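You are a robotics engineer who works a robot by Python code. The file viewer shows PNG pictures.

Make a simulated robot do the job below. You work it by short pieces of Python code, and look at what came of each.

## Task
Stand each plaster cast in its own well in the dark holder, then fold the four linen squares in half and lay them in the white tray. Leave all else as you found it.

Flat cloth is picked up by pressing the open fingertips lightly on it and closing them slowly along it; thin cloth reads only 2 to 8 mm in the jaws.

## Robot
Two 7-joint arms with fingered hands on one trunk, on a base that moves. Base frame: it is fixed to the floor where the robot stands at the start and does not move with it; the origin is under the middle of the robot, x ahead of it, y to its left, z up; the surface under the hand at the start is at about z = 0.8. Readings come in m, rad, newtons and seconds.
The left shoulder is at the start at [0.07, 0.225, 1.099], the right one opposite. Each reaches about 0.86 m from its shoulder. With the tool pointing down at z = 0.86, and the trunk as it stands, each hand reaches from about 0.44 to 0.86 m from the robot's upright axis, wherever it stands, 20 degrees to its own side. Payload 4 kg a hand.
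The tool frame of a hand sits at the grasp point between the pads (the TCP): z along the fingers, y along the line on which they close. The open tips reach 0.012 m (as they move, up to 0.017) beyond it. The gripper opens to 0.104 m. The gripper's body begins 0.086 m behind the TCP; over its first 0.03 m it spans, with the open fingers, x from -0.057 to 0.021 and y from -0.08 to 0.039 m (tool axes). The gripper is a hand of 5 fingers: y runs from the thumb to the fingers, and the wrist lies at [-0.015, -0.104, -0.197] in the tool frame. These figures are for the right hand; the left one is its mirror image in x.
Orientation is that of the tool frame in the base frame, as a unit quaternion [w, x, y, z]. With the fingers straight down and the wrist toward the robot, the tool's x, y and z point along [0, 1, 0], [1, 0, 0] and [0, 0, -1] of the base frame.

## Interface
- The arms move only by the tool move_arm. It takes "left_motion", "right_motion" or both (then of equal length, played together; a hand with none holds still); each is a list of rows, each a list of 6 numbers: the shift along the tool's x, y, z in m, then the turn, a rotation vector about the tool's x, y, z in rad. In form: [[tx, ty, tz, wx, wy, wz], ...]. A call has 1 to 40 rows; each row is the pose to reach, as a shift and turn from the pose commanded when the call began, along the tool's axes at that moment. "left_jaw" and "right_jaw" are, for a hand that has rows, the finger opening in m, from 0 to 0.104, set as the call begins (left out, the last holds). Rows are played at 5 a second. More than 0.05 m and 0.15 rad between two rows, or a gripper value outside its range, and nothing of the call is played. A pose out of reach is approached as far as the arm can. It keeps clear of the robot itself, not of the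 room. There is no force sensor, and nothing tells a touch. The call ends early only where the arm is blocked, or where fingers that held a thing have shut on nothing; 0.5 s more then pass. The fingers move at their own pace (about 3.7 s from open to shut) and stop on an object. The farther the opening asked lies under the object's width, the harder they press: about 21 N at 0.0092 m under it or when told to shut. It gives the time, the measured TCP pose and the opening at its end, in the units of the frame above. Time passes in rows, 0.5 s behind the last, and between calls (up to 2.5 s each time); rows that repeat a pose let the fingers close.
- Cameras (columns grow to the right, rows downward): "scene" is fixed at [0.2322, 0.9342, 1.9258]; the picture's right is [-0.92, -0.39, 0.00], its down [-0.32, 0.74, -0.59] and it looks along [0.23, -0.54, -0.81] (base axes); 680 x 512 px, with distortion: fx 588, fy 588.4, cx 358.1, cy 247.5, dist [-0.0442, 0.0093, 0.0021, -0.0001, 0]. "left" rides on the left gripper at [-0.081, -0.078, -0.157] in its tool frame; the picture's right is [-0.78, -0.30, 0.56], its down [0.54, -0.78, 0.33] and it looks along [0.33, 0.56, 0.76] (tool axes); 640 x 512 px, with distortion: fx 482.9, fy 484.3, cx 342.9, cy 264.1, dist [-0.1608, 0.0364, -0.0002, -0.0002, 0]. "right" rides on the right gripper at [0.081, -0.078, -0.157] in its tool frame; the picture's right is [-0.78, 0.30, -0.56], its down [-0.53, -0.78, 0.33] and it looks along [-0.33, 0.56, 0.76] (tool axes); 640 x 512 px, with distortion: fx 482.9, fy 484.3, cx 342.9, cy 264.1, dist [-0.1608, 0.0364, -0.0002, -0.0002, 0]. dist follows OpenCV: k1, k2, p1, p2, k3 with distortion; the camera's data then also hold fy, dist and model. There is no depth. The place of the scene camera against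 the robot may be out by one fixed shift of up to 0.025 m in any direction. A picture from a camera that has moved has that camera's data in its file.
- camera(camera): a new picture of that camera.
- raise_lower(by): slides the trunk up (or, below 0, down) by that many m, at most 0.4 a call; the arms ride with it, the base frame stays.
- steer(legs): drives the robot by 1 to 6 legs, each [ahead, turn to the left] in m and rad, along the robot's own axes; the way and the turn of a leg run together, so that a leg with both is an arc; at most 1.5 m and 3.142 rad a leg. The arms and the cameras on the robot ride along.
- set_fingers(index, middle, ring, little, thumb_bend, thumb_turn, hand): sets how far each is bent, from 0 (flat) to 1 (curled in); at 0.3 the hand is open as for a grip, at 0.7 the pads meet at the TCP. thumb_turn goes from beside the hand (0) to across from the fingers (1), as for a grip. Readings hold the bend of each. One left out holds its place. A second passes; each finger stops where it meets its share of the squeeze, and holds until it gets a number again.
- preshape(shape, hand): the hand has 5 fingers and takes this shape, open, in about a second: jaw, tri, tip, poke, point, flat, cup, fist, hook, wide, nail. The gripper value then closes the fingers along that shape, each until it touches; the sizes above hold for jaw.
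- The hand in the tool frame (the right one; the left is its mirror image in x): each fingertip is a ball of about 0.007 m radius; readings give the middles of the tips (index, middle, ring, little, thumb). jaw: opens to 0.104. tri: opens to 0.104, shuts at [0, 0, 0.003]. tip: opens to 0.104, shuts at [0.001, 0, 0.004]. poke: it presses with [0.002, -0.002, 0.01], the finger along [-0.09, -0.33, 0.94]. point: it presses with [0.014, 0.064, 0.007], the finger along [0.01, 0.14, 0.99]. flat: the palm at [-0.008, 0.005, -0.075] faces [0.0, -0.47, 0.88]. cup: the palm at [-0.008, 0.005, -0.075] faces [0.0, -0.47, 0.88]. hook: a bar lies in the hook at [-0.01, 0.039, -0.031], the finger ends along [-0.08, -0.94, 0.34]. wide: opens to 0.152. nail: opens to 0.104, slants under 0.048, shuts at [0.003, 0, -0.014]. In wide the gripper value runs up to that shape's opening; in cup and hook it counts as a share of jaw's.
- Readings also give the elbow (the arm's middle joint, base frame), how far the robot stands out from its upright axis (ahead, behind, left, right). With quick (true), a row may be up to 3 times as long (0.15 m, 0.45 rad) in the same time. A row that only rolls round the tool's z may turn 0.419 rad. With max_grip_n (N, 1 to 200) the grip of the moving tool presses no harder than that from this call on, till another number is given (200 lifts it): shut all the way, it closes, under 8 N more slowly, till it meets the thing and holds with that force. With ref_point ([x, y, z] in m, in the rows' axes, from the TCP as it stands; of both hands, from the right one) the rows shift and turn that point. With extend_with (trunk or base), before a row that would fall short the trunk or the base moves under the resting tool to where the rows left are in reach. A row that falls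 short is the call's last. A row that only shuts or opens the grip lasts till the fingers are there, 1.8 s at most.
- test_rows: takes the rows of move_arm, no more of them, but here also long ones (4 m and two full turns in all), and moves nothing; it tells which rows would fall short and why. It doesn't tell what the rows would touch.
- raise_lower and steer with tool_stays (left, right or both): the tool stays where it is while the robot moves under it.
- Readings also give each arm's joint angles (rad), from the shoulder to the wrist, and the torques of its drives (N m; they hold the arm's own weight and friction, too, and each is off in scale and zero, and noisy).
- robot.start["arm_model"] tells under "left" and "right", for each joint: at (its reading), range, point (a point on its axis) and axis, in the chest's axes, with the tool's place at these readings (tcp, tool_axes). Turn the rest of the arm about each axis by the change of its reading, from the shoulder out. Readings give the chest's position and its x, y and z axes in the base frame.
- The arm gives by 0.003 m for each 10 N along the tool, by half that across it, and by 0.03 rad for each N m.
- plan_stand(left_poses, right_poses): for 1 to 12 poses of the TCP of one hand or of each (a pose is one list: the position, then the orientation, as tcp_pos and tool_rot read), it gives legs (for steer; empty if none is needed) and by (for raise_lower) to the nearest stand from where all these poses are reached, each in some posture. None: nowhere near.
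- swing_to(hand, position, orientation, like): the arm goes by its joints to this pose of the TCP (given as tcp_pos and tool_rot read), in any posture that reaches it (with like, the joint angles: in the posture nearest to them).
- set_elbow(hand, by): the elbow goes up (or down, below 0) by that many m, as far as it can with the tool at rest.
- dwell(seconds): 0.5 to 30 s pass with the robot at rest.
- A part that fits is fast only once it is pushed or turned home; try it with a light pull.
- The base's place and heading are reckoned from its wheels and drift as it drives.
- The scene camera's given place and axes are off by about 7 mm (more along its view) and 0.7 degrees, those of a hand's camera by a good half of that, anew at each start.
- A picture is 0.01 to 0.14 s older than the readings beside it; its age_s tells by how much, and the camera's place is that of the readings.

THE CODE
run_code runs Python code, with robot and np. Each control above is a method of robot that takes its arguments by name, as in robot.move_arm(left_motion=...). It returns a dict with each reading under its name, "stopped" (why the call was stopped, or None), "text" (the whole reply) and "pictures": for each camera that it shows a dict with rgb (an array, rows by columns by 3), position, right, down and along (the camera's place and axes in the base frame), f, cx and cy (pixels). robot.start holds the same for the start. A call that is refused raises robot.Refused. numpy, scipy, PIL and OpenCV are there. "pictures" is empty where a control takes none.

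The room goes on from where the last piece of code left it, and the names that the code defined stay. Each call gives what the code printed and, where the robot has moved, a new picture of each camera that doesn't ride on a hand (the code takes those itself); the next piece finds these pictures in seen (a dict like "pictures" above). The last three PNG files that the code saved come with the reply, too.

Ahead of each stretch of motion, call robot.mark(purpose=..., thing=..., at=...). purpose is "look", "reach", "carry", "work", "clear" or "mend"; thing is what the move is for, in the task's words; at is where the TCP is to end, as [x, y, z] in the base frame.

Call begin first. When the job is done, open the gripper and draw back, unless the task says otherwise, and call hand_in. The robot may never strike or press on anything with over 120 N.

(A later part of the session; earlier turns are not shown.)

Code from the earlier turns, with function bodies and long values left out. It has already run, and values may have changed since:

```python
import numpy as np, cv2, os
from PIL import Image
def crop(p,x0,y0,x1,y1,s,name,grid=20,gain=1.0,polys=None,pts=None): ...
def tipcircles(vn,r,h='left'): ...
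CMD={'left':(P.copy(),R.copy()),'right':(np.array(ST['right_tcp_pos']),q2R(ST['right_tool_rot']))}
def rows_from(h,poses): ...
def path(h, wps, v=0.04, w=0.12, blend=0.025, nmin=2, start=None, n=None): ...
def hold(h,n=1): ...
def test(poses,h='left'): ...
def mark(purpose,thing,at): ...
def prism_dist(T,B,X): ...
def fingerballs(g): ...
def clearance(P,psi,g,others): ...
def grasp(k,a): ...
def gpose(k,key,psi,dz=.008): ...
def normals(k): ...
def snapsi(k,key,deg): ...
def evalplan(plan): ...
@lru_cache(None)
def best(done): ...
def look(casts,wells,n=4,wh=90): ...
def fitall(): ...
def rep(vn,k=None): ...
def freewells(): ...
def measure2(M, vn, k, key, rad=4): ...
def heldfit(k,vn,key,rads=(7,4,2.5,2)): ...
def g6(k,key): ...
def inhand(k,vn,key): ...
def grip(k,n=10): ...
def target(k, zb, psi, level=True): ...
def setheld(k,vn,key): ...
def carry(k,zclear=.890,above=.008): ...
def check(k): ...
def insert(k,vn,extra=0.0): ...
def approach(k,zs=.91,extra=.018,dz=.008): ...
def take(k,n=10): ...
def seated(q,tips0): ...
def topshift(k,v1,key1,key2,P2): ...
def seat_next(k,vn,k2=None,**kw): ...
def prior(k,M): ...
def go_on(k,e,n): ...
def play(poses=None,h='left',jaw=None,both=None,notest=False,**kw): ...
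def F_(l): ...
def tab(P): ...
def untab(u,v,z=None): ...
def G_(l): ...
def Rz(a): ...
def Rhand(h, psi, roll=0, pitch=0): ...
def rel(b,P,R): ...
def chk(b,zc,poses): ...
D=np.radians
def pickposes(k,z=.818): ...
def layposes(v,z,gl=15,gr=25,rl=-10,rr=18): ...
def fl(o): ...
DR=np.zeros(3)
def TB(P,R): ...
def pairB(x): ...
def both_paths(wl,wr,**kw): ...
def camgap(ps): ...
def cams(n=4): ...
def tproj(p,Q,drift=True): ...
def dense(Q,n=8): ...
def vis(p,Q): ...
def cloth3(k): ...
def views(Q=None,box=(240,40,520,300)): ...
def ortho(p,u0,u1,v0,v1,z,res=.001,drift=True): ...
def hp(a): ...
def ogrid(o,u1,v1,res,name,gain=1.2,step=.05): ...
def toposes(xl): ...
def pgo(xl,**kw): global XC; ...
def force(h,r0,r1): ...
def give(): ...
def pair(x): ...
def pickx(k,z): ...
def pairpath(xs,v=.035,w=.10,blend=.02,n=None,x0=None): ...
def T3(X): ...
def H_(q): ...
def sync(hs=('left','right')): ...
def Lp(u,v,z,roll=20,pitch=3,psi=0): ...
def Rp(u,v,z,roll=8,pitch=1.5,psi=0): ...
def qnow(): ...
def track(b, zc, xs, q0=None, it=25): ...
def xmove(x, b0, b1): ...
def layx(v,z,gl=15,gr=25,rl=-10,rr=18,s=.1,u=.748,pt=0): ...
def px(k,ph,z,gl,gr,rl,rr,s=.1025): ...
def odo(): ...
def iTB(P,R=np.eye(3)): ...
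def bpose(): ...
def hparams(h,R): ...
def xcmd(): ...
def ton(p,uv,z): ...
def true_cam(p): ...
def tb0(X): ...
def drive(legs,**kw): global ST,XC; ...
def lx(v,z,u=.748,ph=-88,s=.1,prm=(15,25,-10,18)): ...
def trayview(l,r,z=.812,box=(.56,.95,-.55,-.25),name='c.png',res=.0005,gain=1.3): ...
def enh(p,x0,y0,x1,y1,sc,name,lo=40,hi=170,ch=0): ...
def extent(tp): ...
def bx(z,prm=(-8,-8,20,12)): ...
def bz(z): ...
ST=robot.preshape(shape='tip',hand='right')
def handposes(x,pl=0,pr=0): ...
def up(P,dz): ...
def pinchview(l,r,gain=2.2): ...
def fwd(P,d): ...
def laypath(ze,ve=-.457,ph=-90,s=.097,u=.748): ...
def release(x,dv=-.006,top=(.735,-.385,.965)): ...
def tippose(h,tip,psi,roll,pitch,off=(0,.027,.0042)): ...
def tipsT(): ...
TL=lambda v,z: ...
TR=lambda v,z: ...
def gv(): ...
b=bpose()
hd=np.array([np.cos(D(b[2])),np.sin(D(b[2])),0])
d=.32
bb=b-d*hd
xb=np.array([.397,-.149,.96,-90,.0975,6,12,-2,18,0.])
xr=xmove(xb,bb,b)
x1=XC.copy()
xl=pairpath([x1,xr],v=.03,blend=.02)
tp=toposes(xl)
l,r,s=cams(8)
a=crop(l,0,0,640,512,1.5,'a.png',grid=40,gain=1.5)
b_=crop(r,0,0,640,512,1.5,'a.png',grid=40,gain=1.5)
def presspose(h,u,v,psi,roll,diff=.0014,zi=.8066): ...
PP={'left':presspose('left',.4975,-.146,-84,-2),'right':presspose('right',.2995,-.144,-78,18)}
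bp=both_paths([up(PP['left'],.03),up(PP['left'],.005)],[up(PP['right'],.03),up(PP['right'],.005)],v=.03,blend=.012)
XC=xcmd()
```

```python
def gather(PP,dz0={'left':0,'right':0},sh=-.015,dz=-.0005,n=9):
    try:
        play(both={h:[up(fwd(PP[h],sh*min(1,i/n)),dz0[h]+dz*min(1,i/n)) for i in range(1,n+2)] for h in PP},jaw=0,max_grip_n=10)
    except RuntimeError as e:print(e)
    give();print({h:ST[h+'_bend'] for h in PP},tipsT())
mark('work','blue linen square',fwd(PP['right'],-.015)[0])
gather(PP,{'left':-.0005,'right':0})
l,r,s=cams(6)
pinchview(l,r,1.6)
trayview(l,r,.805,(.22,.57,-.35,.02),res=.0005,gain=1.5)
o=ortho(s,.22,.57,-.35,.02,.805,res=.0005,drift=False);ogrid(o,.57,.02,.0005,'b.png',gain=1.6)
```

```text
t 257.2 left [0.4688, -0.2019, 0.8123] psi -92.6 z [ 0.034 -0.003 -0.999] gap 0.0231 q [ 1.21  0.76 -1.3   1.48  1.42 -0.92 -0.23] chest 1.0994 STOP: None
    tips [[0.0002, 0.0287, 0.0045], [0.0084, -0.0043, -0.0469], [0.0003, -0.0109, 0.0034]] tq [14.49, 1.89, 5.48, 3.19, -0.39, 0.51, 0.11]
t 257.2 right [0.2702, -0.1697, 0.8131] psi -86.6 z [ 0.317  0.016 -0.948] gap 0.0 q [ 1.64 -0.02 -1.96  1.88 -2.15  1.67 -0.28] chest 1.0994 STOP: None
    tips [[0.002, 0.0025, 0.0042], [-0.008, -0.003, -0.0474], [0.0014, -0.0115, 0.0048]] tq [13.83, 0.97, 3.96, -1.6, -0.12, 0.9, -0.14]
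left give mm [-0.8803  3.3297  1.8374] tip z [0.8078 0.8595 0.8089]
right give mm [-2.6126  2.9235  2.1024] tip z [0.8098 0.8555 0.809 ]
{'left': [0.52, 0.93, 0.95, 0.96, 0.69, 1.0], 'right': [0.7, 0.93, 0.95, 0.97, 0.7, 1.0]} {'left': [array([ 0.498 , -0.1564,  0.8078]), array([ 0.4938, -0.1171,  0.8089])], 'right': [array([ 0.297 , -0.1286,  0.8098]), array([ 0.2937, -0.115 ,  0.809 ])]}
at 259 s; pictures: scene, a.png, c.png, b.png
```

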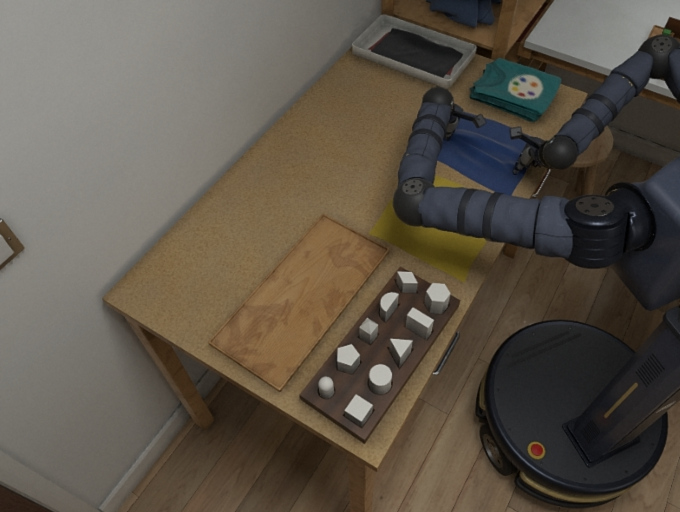

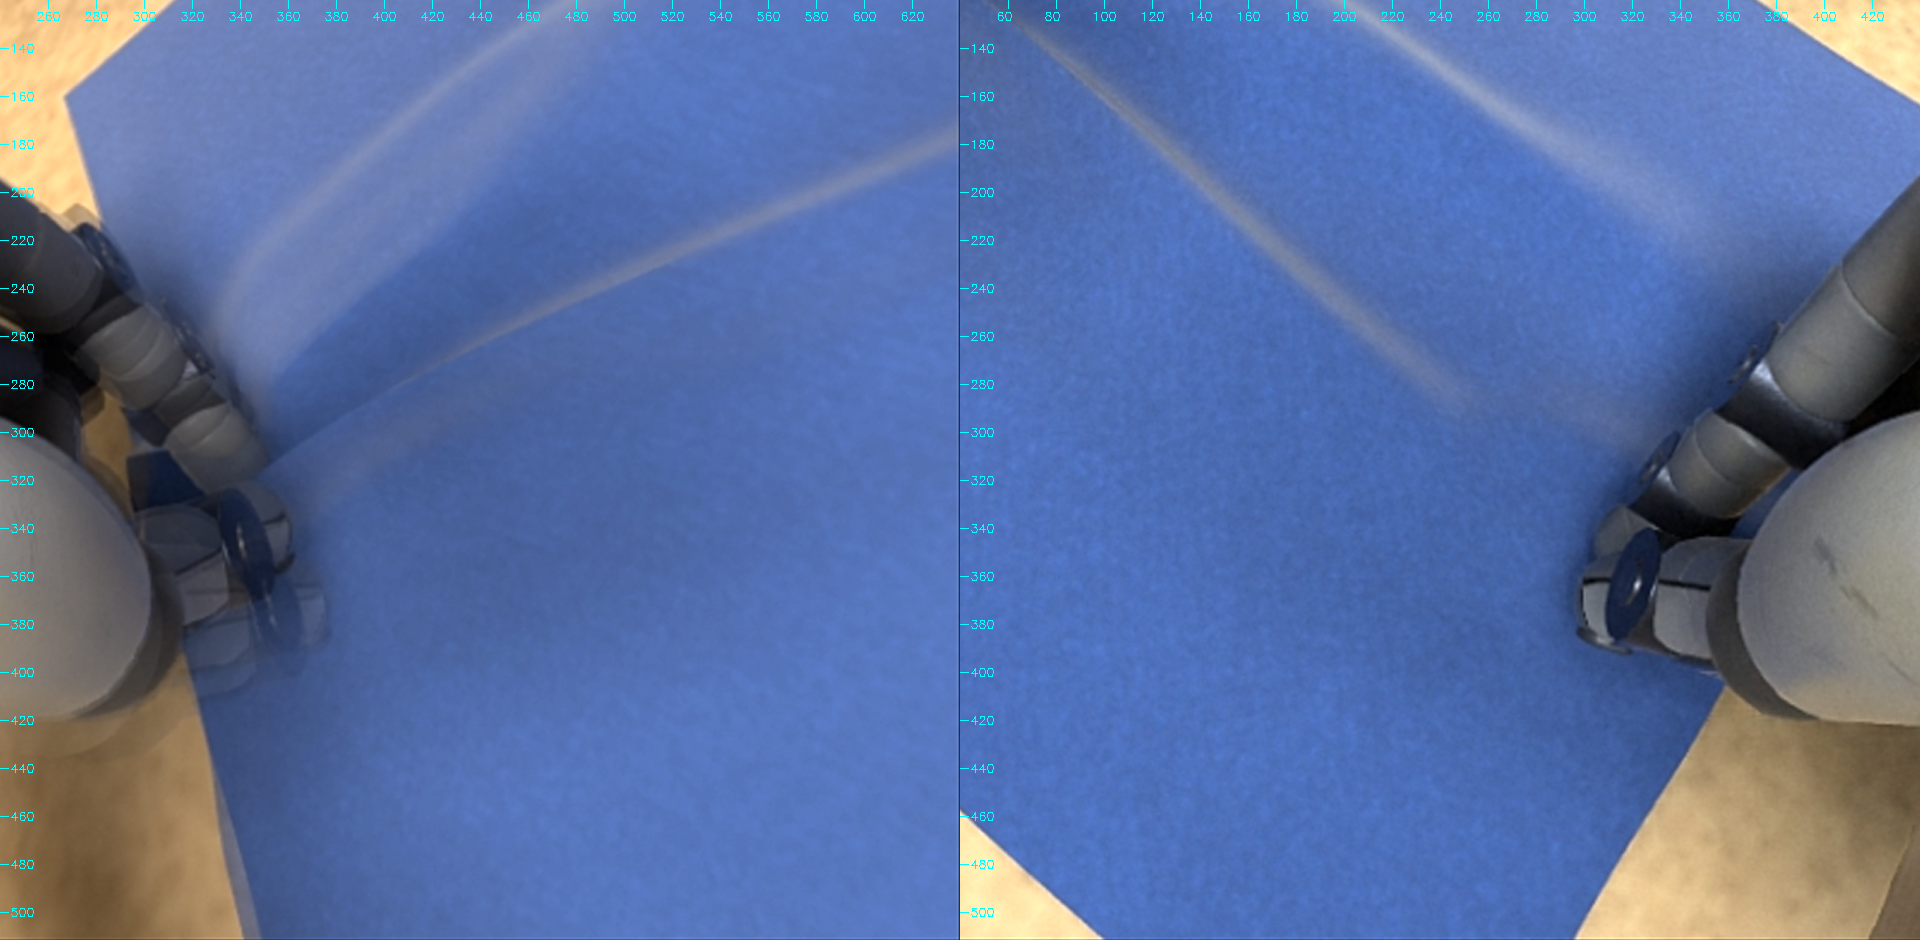

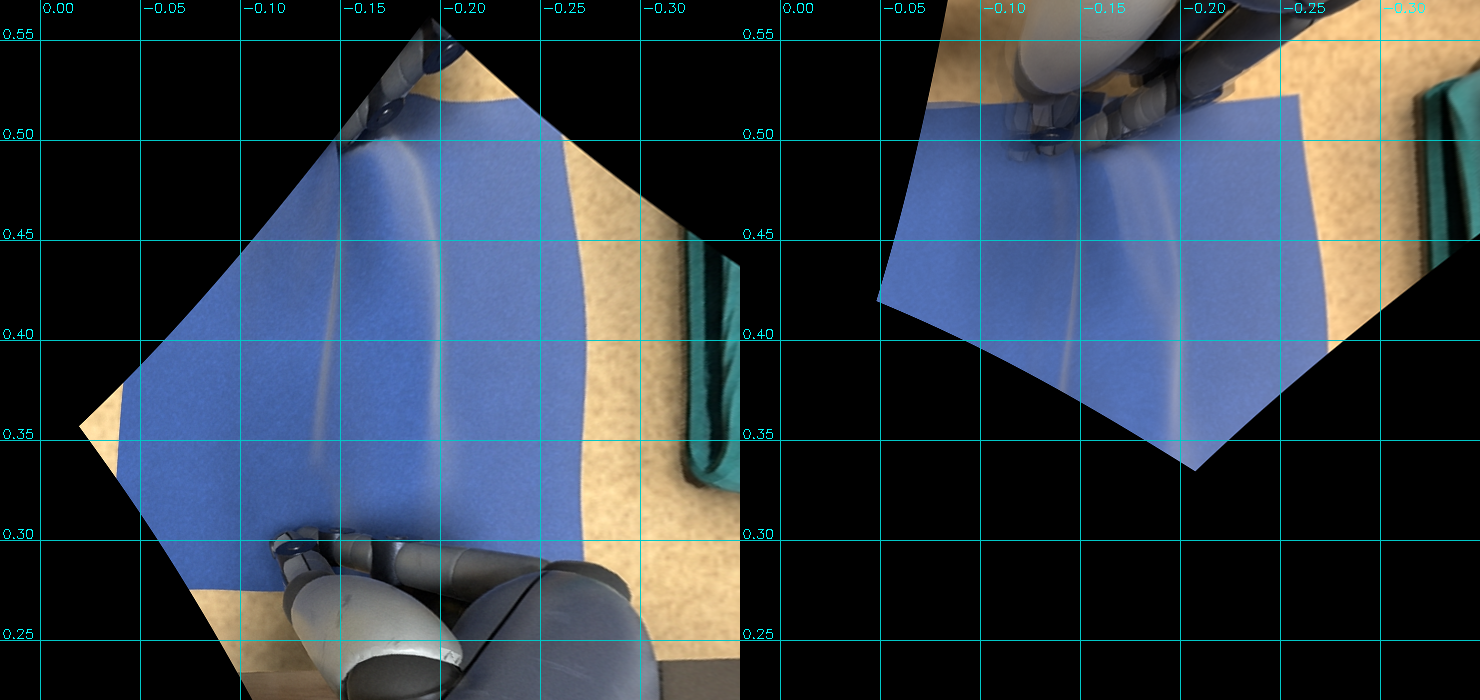

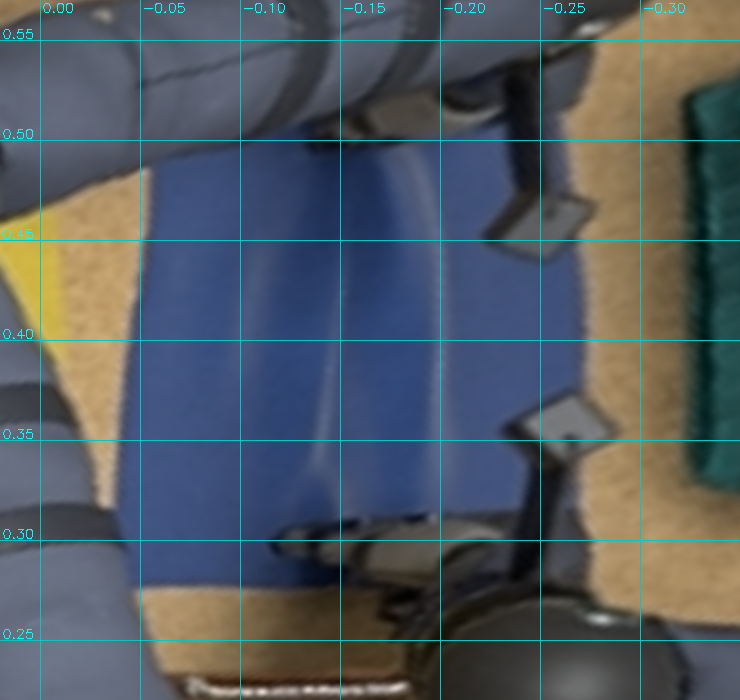

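```python
pl=iTB(CMD['left'][0])[0];pr=iTB(CMD['right'][0])[0];print(pl,pr)
wl=[Lp(.495,-.130,.846,-2,0,-84)]
wr=[Rp(.297,-.131,.838,12,-1,-80),Rp(.299,-.142,.842,12,-1,-80)]
bp={'left':path('left',wl,v=.01,n=6),'right':[Rp(.297,-.130,.828,16,0,-78),Rp(.297,-.132,.838,14,-.5,-79)]+path('right',wr[1:],start=Rp(.297,-.132,.838,14,-.5,-79),n=4)}
print(camgap(bp))
mark('mend','blue linen square',wr[-1][0])
try:
    play(both=bp,jaw={'right':.052})
except RuntimeError as e:print(e)
give();print({h:ST[h+'_bend'] for h in PP},tipsT())
l,r,s=cams(6)
pinchview(l,r,1.6)
trayview(l,r,.805,(.22,.57,-.35,.02),res=.0005,gain=1.5)
o=ortho(s,.22,.57,-.35,.02,.805,res=.0005,drift=False);ogrid(o,.57,.02,.0005,'b.png',gain=1.6)
```

```text
[ 0.4959 -0.1311  0.8105] [ 0.2964 -0.1293  0.811 ]
[0.046 0.039 0.034 0.027 0.022 0.02 ]
t 260.4 left [0.4689, -0.2019, 0.8436] psi -92.7 z [ 0.034  0.001 -0.999] gap 0.0128 q [ 1.26  0.77 -1.28  1.51  1.44 -0.99 -0.21] chest 1.0993 STOP: None
    tips [[-0.0009, 0.0177, 0.0024], [0.0082, -0.0021, -0.0579], [-0.0005, 0.004, -0.0005]] tq [17.55, 1.34, 8.69, 3.54, -0.04, 0.87, 0.18]
t 260.4 right [0.2716, -0.1859, 0.8411] psi -88.4 z [ 0.216  0.019 -0.976] gap 0.0512 q [ 1.7   0.   -1.89  1.83 -2.    1.7  -0.42] chest 1.0993 STOP: None
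    tips [[-0.0005, 0.0328, 0.0047], [-0.008, -0.003, -0.0474], [-0.0003, -0.0343, 0.0028]] tq [14.91, -0.39, 5.97, -1.39, -0.64, 0.48, -0.06]
left give mm [-0.0278  2.1164 -2.4   ] tip z [0.8411 0.9018 0.8441]
right give mm [-1.8311 -0.3513 -0.9   ] tip z [0.836  0.8857 0.8388]
{'left': [0.62, 1.0, 1.0, 1.0, 0.7, 1.0], 'right': [0.49, 0.93, 0.95, 0.96, 0.51, 1.0]} {'left': [array([ 0.4957, -0.1456,  0.8411]), array([ 0.4946, -0.1319,  0.8441])], 'right': [array([ 0.3037, -0.1747,  0.836 ]), array([ 0.2913, -0.1088,  0.8388])]}
at 260 s; pictures: scene, a.png, c.png, b.png
```

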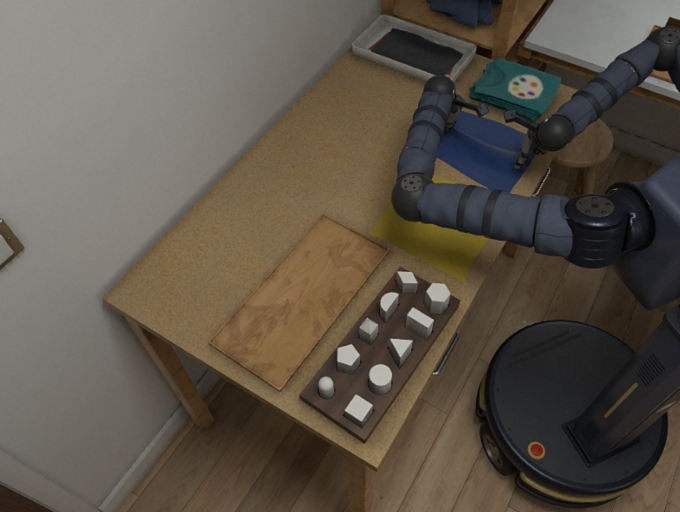

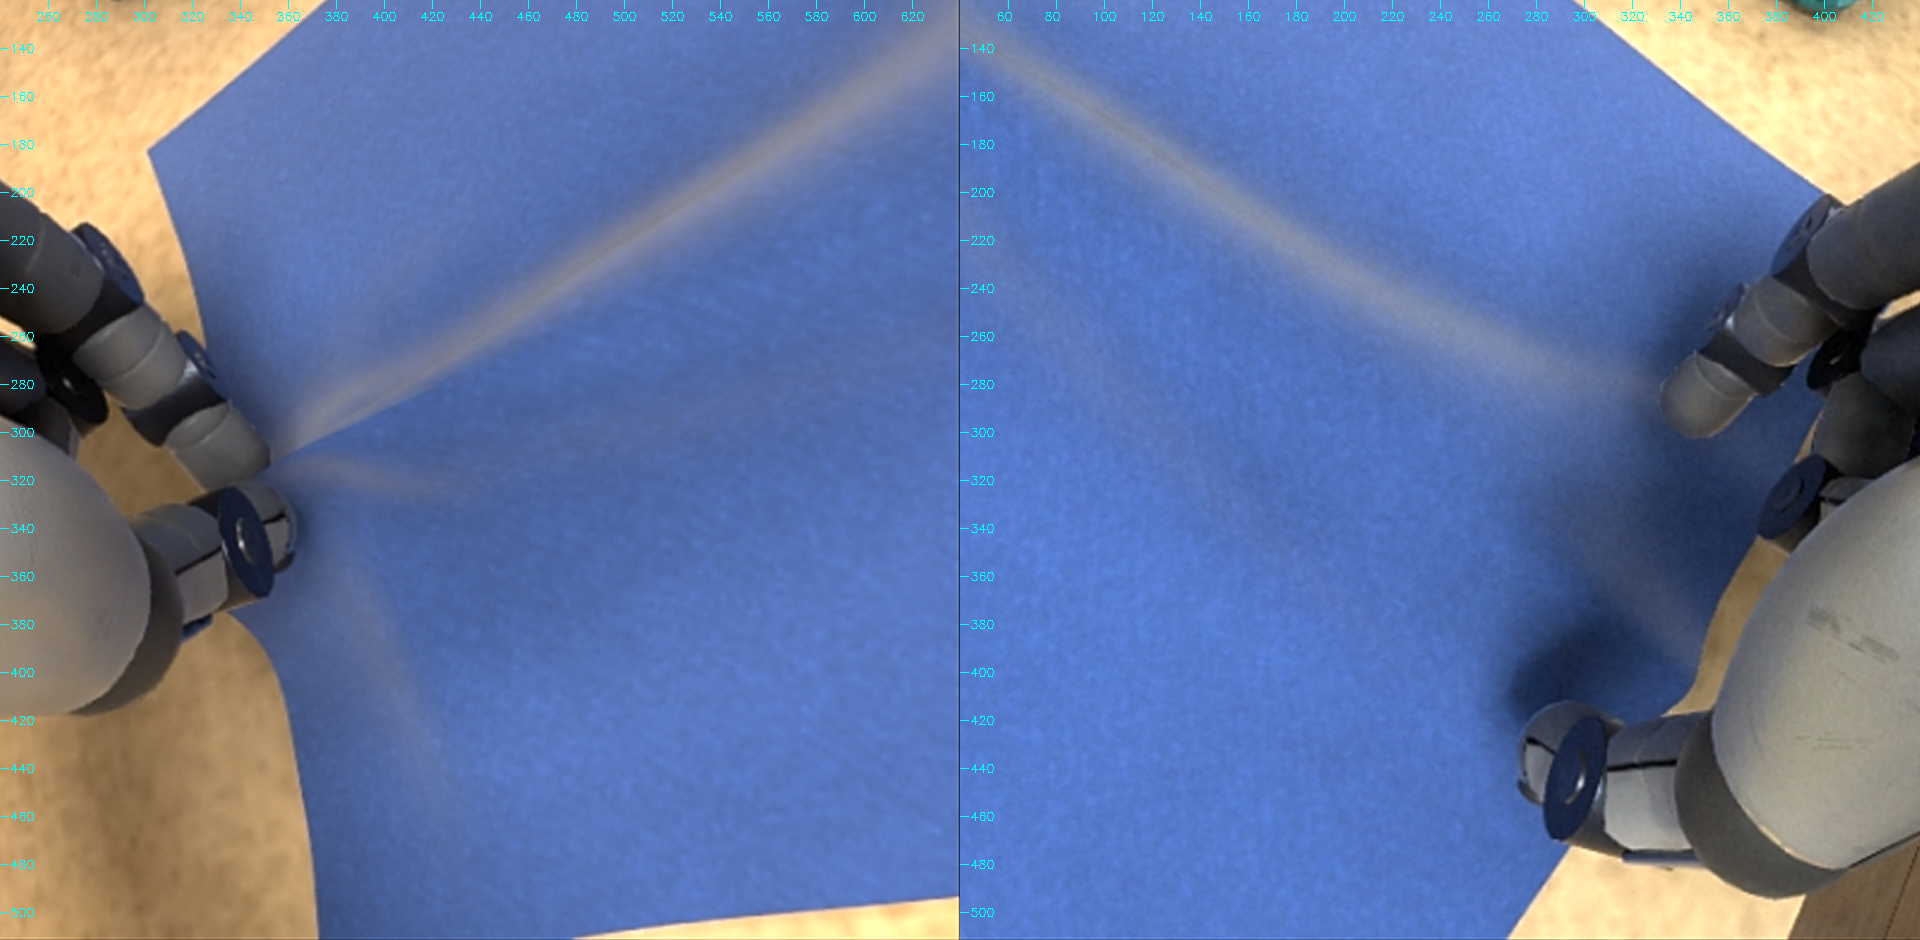

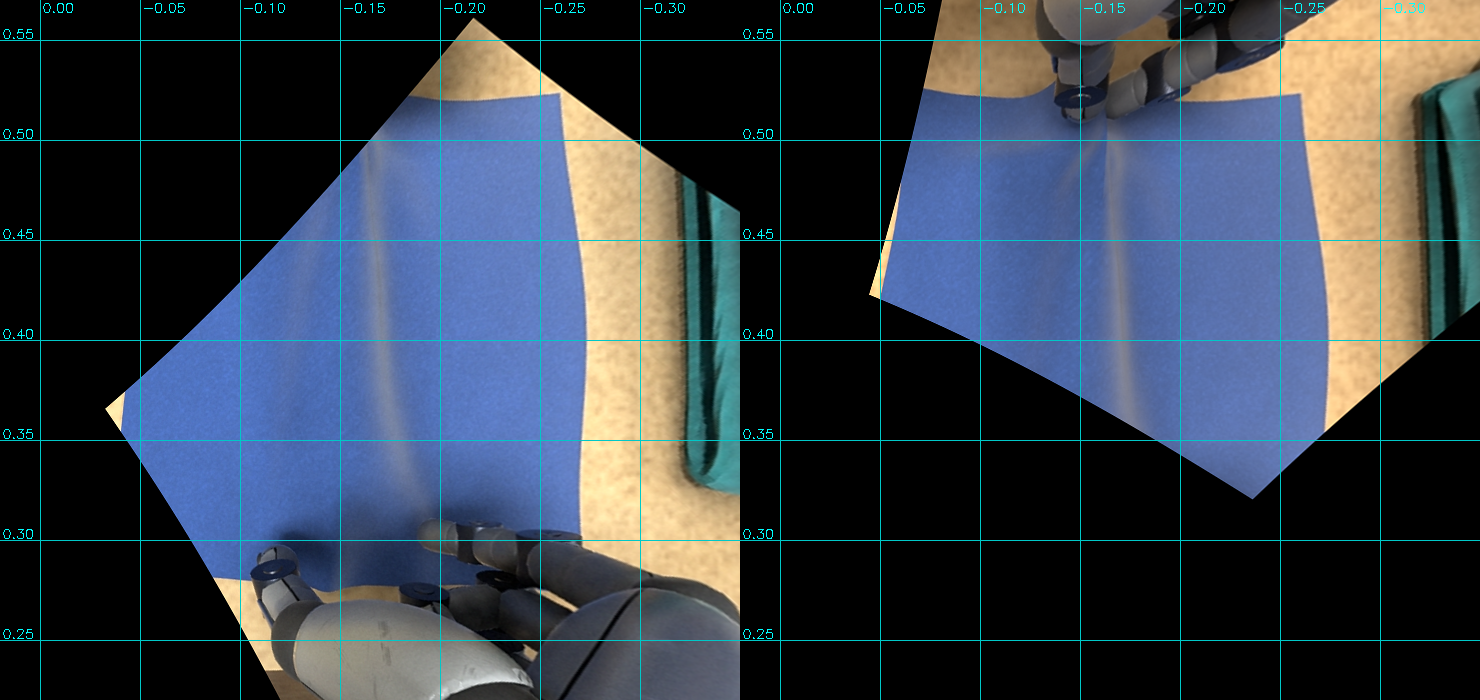

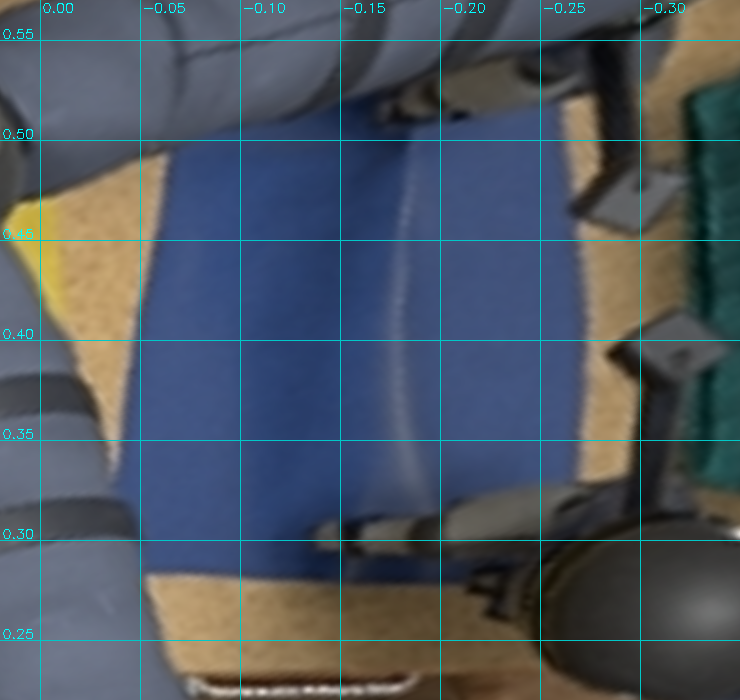

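```python
PR=presspose('right',.304,-.141,-82,15,diff=.0026,zi=.8068)
mark('mend','blue linen square',PR[0])
play([up(PR,d_) for d_ in(.02,.008,.002,0)],'right');give();print(tipsT())
n=9
try:
    play([up(fwd(PR,-.007*min(1,i/n)),-.0006*min(1,i/n)) for i in range(1,n+1)]+[up(fwd(PR,-.007),-.0006)]*2,'right',jaw=0,max_grip_n=10)
except RuntimeError as e:print(e)
give();print({h:ST[h+'_bend'] for h in PP},tipsT())
l,r,s=cams(6)
pinchview(l,r,1.6)
trayview(l,r,.805,(.22,.57,-.35,.02),res=.0005,gain=1.5)
o=ortho(s,.22,.57,-.35,.02,.805,res=.0005,drift=False);ogrid(o,.57,.02,.0005,'b.png',gain=1.6)
```

```text
right pitch -0.65 z 0.812
t 261.4 right [0.2774, -0.1854, 0.8122] psi -90.8 z [ 0.262 -0.002 -0.965] gap 0.0512 q [ 1.64 -0.03 -1.94  1.79 -2.08  1.68 -0.33] chest 1.0994 STOP: None
    tips [[-0.0005, 0.0328, 0.0047], [-0.008, -0.003, -0.0474], [-0.0003, -0.0343, 0.0028]] tq [14.12, -0.26, 5.91, -1.42, -0.56, 0.42, -0.09]
left give mm [-0.1278  2.3164 -2.7   ] tip z [0.8408 0.9015 0.8438]
right give mm [-1.1256 -0.0657  0.1716] tip z [0.8075 0.8559 0.8095]
{'left': [array([ 0.4956, -0.1454,  0.8408]), array([ 0.4944, -0.1318,  0.8438])], 'right': [array([ 0.3083, -0.1736,  0.8075]), array([ 0.2985, -0.1072,  0.8095])]}
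t 266.6 right [0.277, -0.1799, 0.8127] psi -90.9 z [ 0.264 -0.002 -0.965] gap 0.0 q [ 1.59 -0.02 -1.89  1.8  -2.11  1.74 -0.35] chest 1.0969 STOP: None
    tips [[0.0043, 0.0022, 0.0042], [-0.0075, -0.0016, -0.0588], [-0.0004, -0.0093, 0.0039]] tq [12.28, -2.4, 5.74, 0.19, 0.37, -0.3, -0.24]
left give mm [-0.4278  2.1164 -2.6   ] tip z [0.8409 0.9016 0.8439]
right give mm [-1.615  -1.5651  1.2716] tip z [0.8098 0.8674 0.8089]
{'left': [0.62, 1.0, 1.0, 1.0, 0.7, 1.0], 'right': [0.7, 1.0, 1.0, 1.0, 0.7, 1.0]} {'left': [array([ 0.4953, -0.1457,  0.8409]), array([ 0.4942, -0.132 ,  0.8439])], 'right': [array([ 0.3072, -0.1373,  0.8098]), array([ 0.301 , -0.1266,  0.8089])]}
at 267 s; pictures: scene, a.png, c.png, b.png
```

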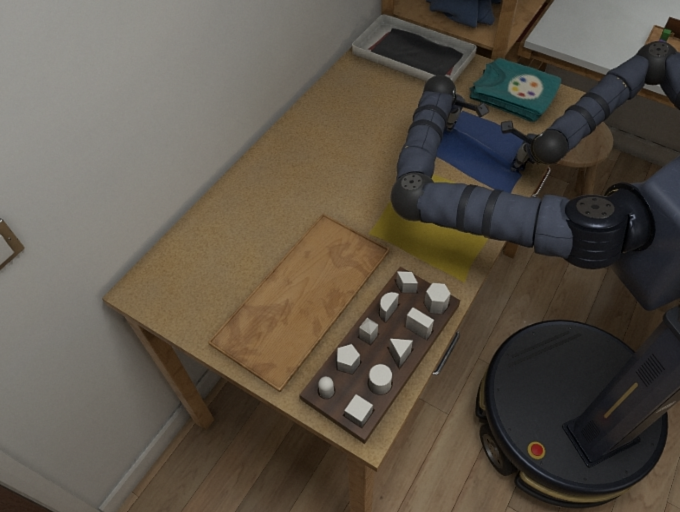

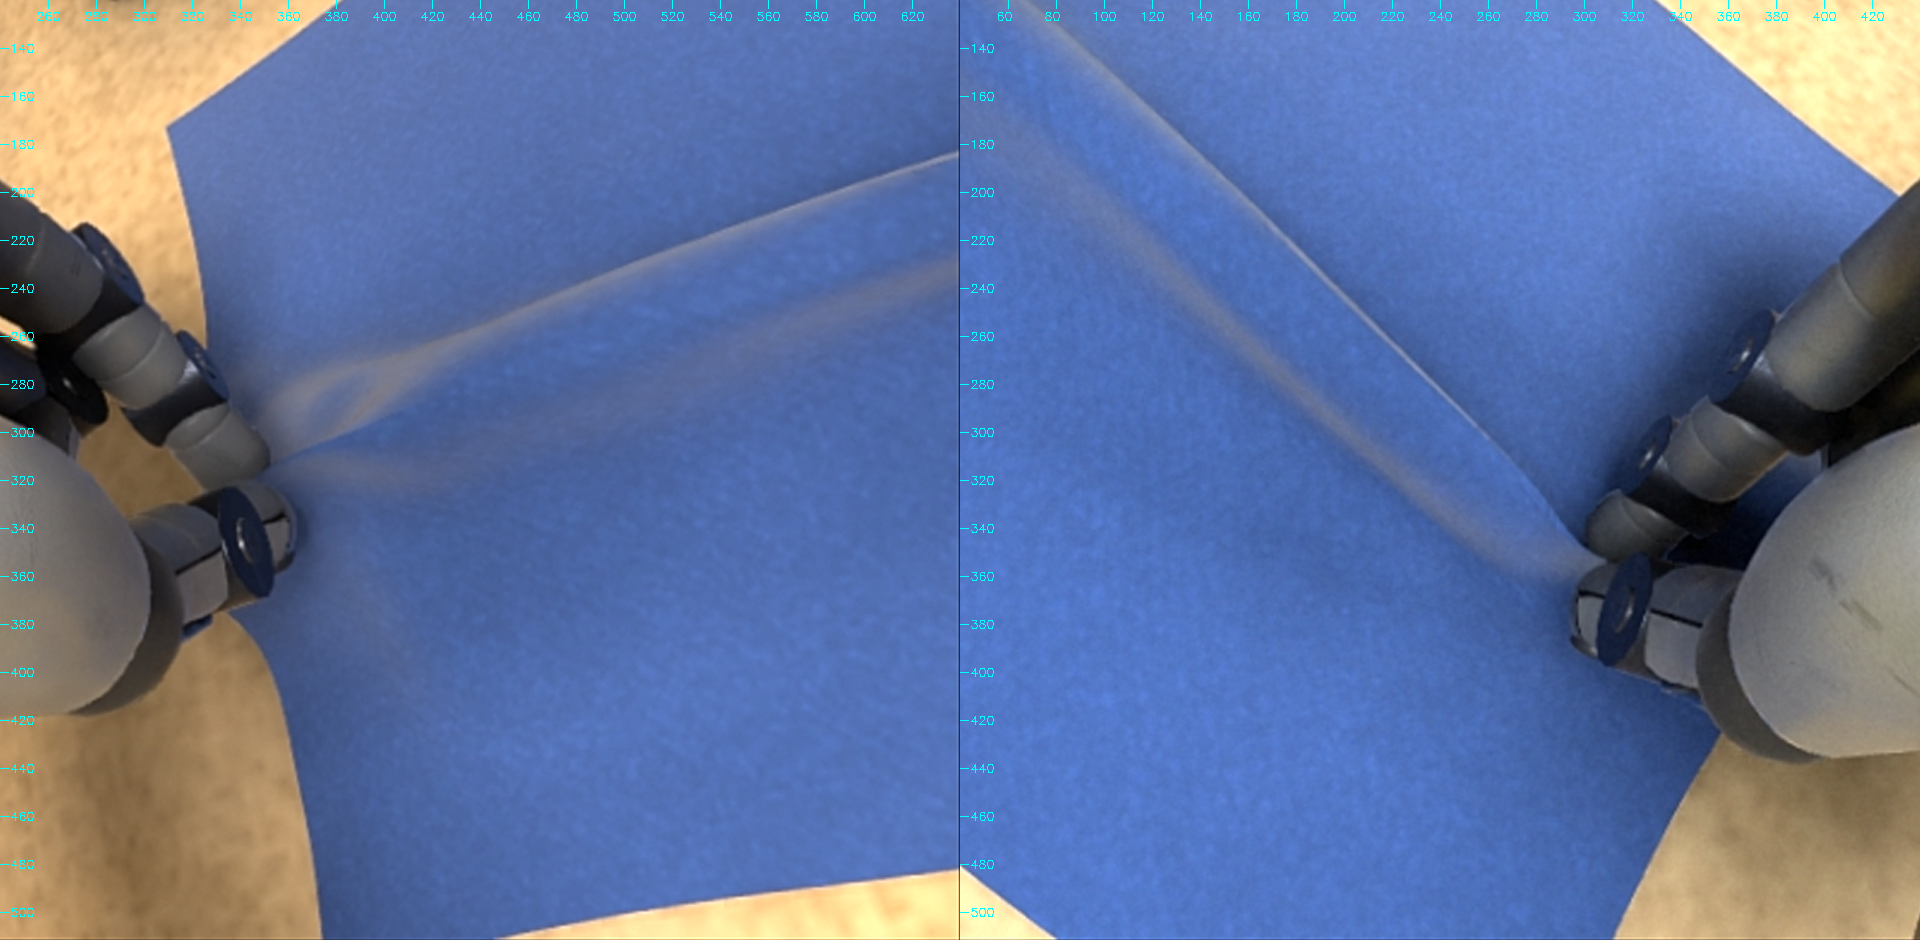

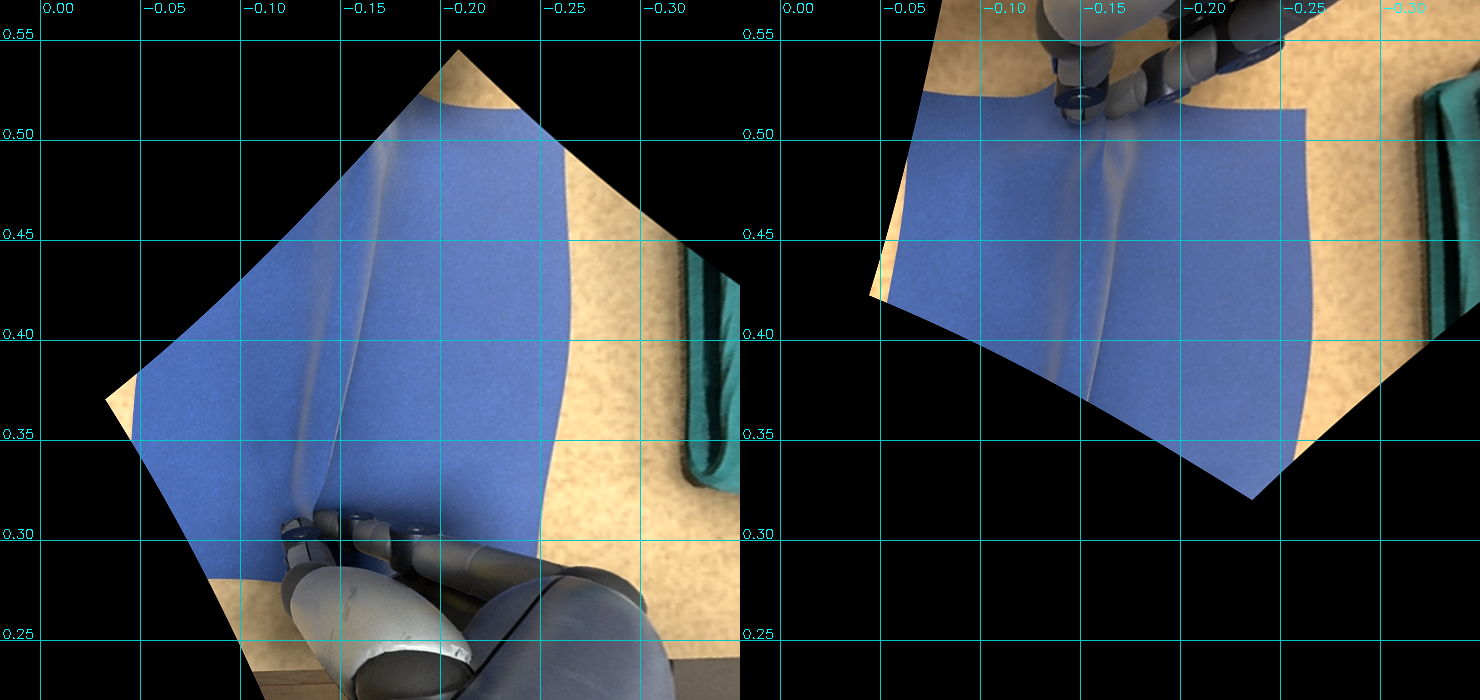

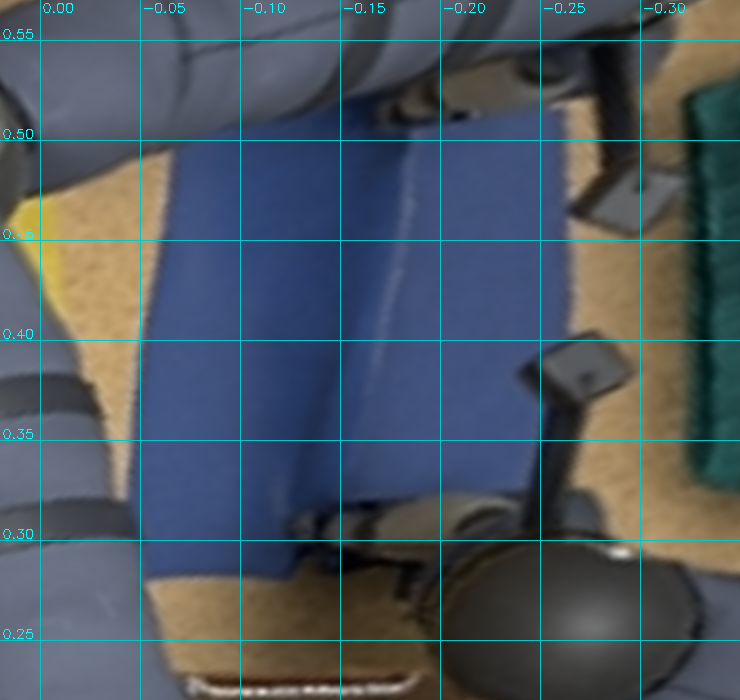

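```python
wl=[Lp(.496,-.126,.852,-4,0,-81)]
wr=[Rp(.304,-.138,.852,17,0,-76)]
bp={'left':path('left',wl,v=.01,n=5),'right':path('right',wr,v=.01,n=5)}
print(camgap(bp))
mark('work','blue linen square',wr[0][0])
try:
    play(both=bp)
except RuntimeError as e:print(e)
XC=xcmd();print({h:ST[h+'_bend'] for h in PP},tipsT(),XC)
l,r,s=cams(6)
pinchview(l,r,1.6)
```

```text
[0.022 0.023 0.026 0.03  0.031]
t 268.0 left [0.4699, -0.198, 0.8497] psi -90.0 z [ 0.07   0.004 -0.998] gap 0.0128 q [ 1.3   0.8  -1.31  1.57  1.37 -0.98 -0.1 ] chest 1.0969 STOP: None
    tips [[-0.0009, 0.0177, 0.0024], [0.0082, -0.0021, -0.0579], [-0.0005, 0.004, -0.0005]] tq [17.12, 1.38, 8.82, 2.87, -0.05, 0.86, 0.15]
t 268.0 right [0.2773, -0.182, 0.8511] psi -85.0 z [ 0.296  0.025 -0.955] gap 0.0 q [ 1.67  0.04 -1.85  1.9  -2.12  1.72 -0.42] chest 1.0969 STOP: None
    tips [[0.0024, 0.0023, 0.004], [-0.0077, -0.0031, -0.0567], [-0.0013, -0.0085, 0.0049]] tq [14.72, 0.62, 6.45, -1.39, -0.64, 0.49, -0.05]
{'left': [0.62, 1.0, 1.0, 1.0, 0.7, 1.0], 'right': [0.7, 0.99, 1.0, 1.0, 0.7, 1.0]} {'left': [array([ 0.497 , -0.1415,  0.8472]), array([ 0.4951, -0.1279,  0.8501])], 'right': [array([ 0.3062, -0.1393,  0.848 ]), array([ 0.3004, -0.1296,  0.846 ])]} [  0.4     -0.132    0.852  -86.4237   0.0962   5.4237  10.4237  -4.      17.       0.    ]
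at 268 s; pictures: scene, a.png
```

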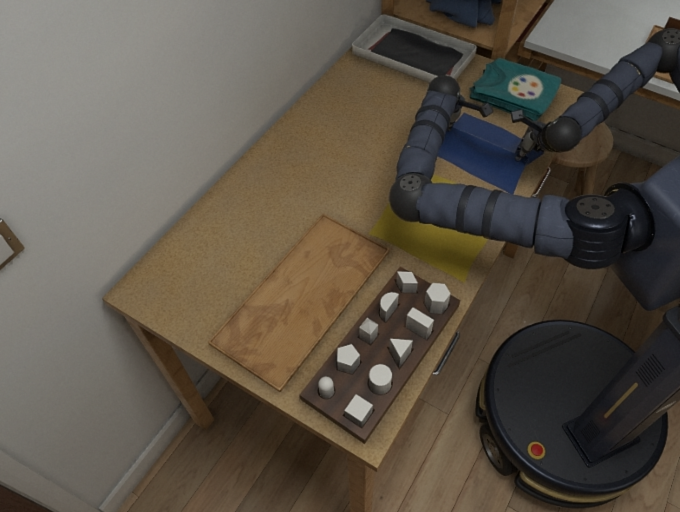

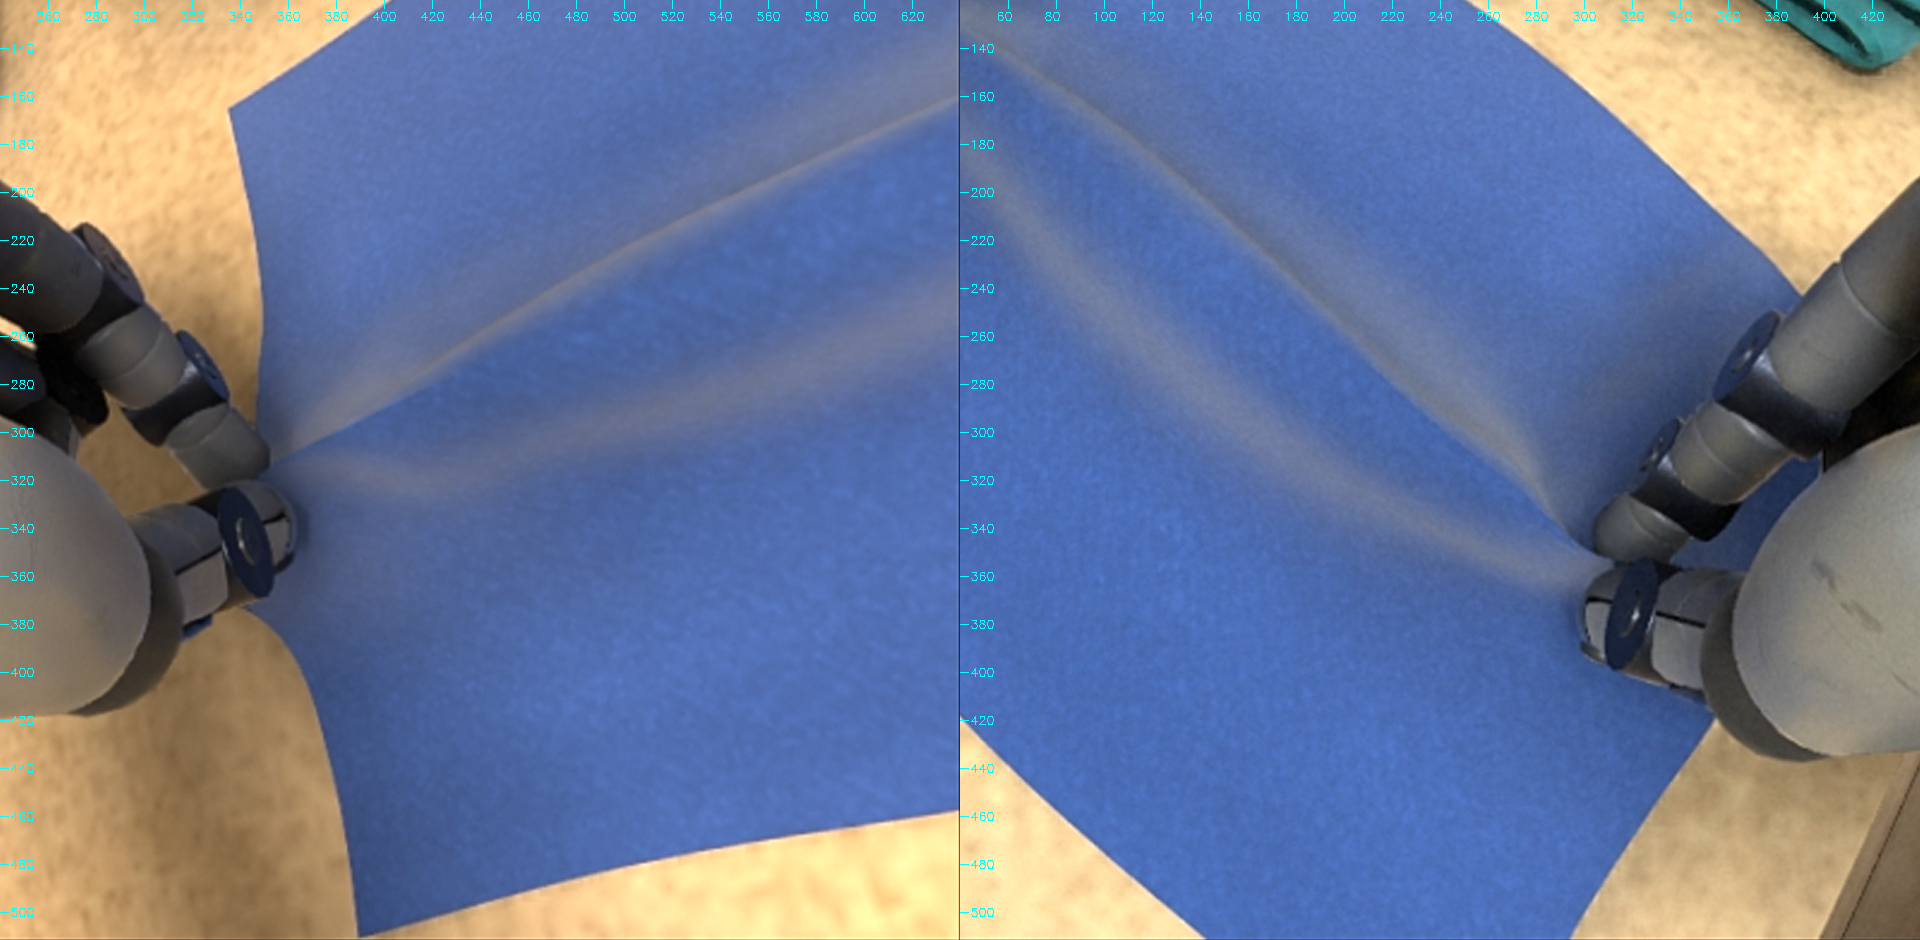

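```python
b=bpose();hd=np.array([np.cos(D(b[2])),np.sin(D(b[2])),0]);d=.32;bl=b+d*hd;print(b,bl)
xp=np.array([.742,-.25,.98,-84,.0965,10,20,-9,18,0.])
xr=xmove(xp,bl,b);print(xr)
x1=XC.copy();x1[2]=.945;x1[5:9]=(XC[5:9]+xr[5:9])/2
xl=pairpath([x1,xr],v=.025,blend=.025)
print(len(xl),camgap(toposes(xl)))
mark('carry','blue linen square',pairB(xp)['right'][0])
try:pgo(xl)
except RuntimeError as e:print(e)
l,r,s=views(box=(380,60,560,220))
```

```text
[ -0.116    0.0772 -33.7854] [  0.1499  -0.1008 -33.7854]
[  0.476   -0.0721   0.98   -84.       0.0965  10.      20.      -9.      18.       0.    ]
10 [0.032 0.032 0.033 0.033 0.034 0.035 0.036 0.036 0.037 0.038]
t 270.5 left [0.5551, -0.1465, 0.9779] psi -83.0 z [ 0.154  0.025 -0.988] gap 0.0128 q [ 1.5   0.88 -1.22  1.46  1.45 -1.2  -0.19] chest 1.0983 STOP: None
    tips [[-0.0009, 0.0177, 0.0024], [0.0082, -0.0021, -0.0579], [-0.0005, 0.004, -0.0005]] tq [18.17, 0.76, 8.82, 1.7, -0.51, 0.93, 0.05]
t 270.5 right [0.3603, -0.1375, 0.9792] psi -72.7 z [ 0.301  0.082 -0.95 ] gap 0.0 q [ 1.86 -0.09 -1.65  1.63 -1.98  1.65 -0.81] chest 1.0983 STOP: None
    tips [[0.0024, 0.0023, 0.004], [-0.0083, -0.0021, -0.0578], [-0.0025, -0.0094, 0.0045]] tq [15.41, 2.17, 6.52, -1.91, -0.6, 0.26, -0.13]
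at 272 s; pictures: scene, a.png, b.png
```

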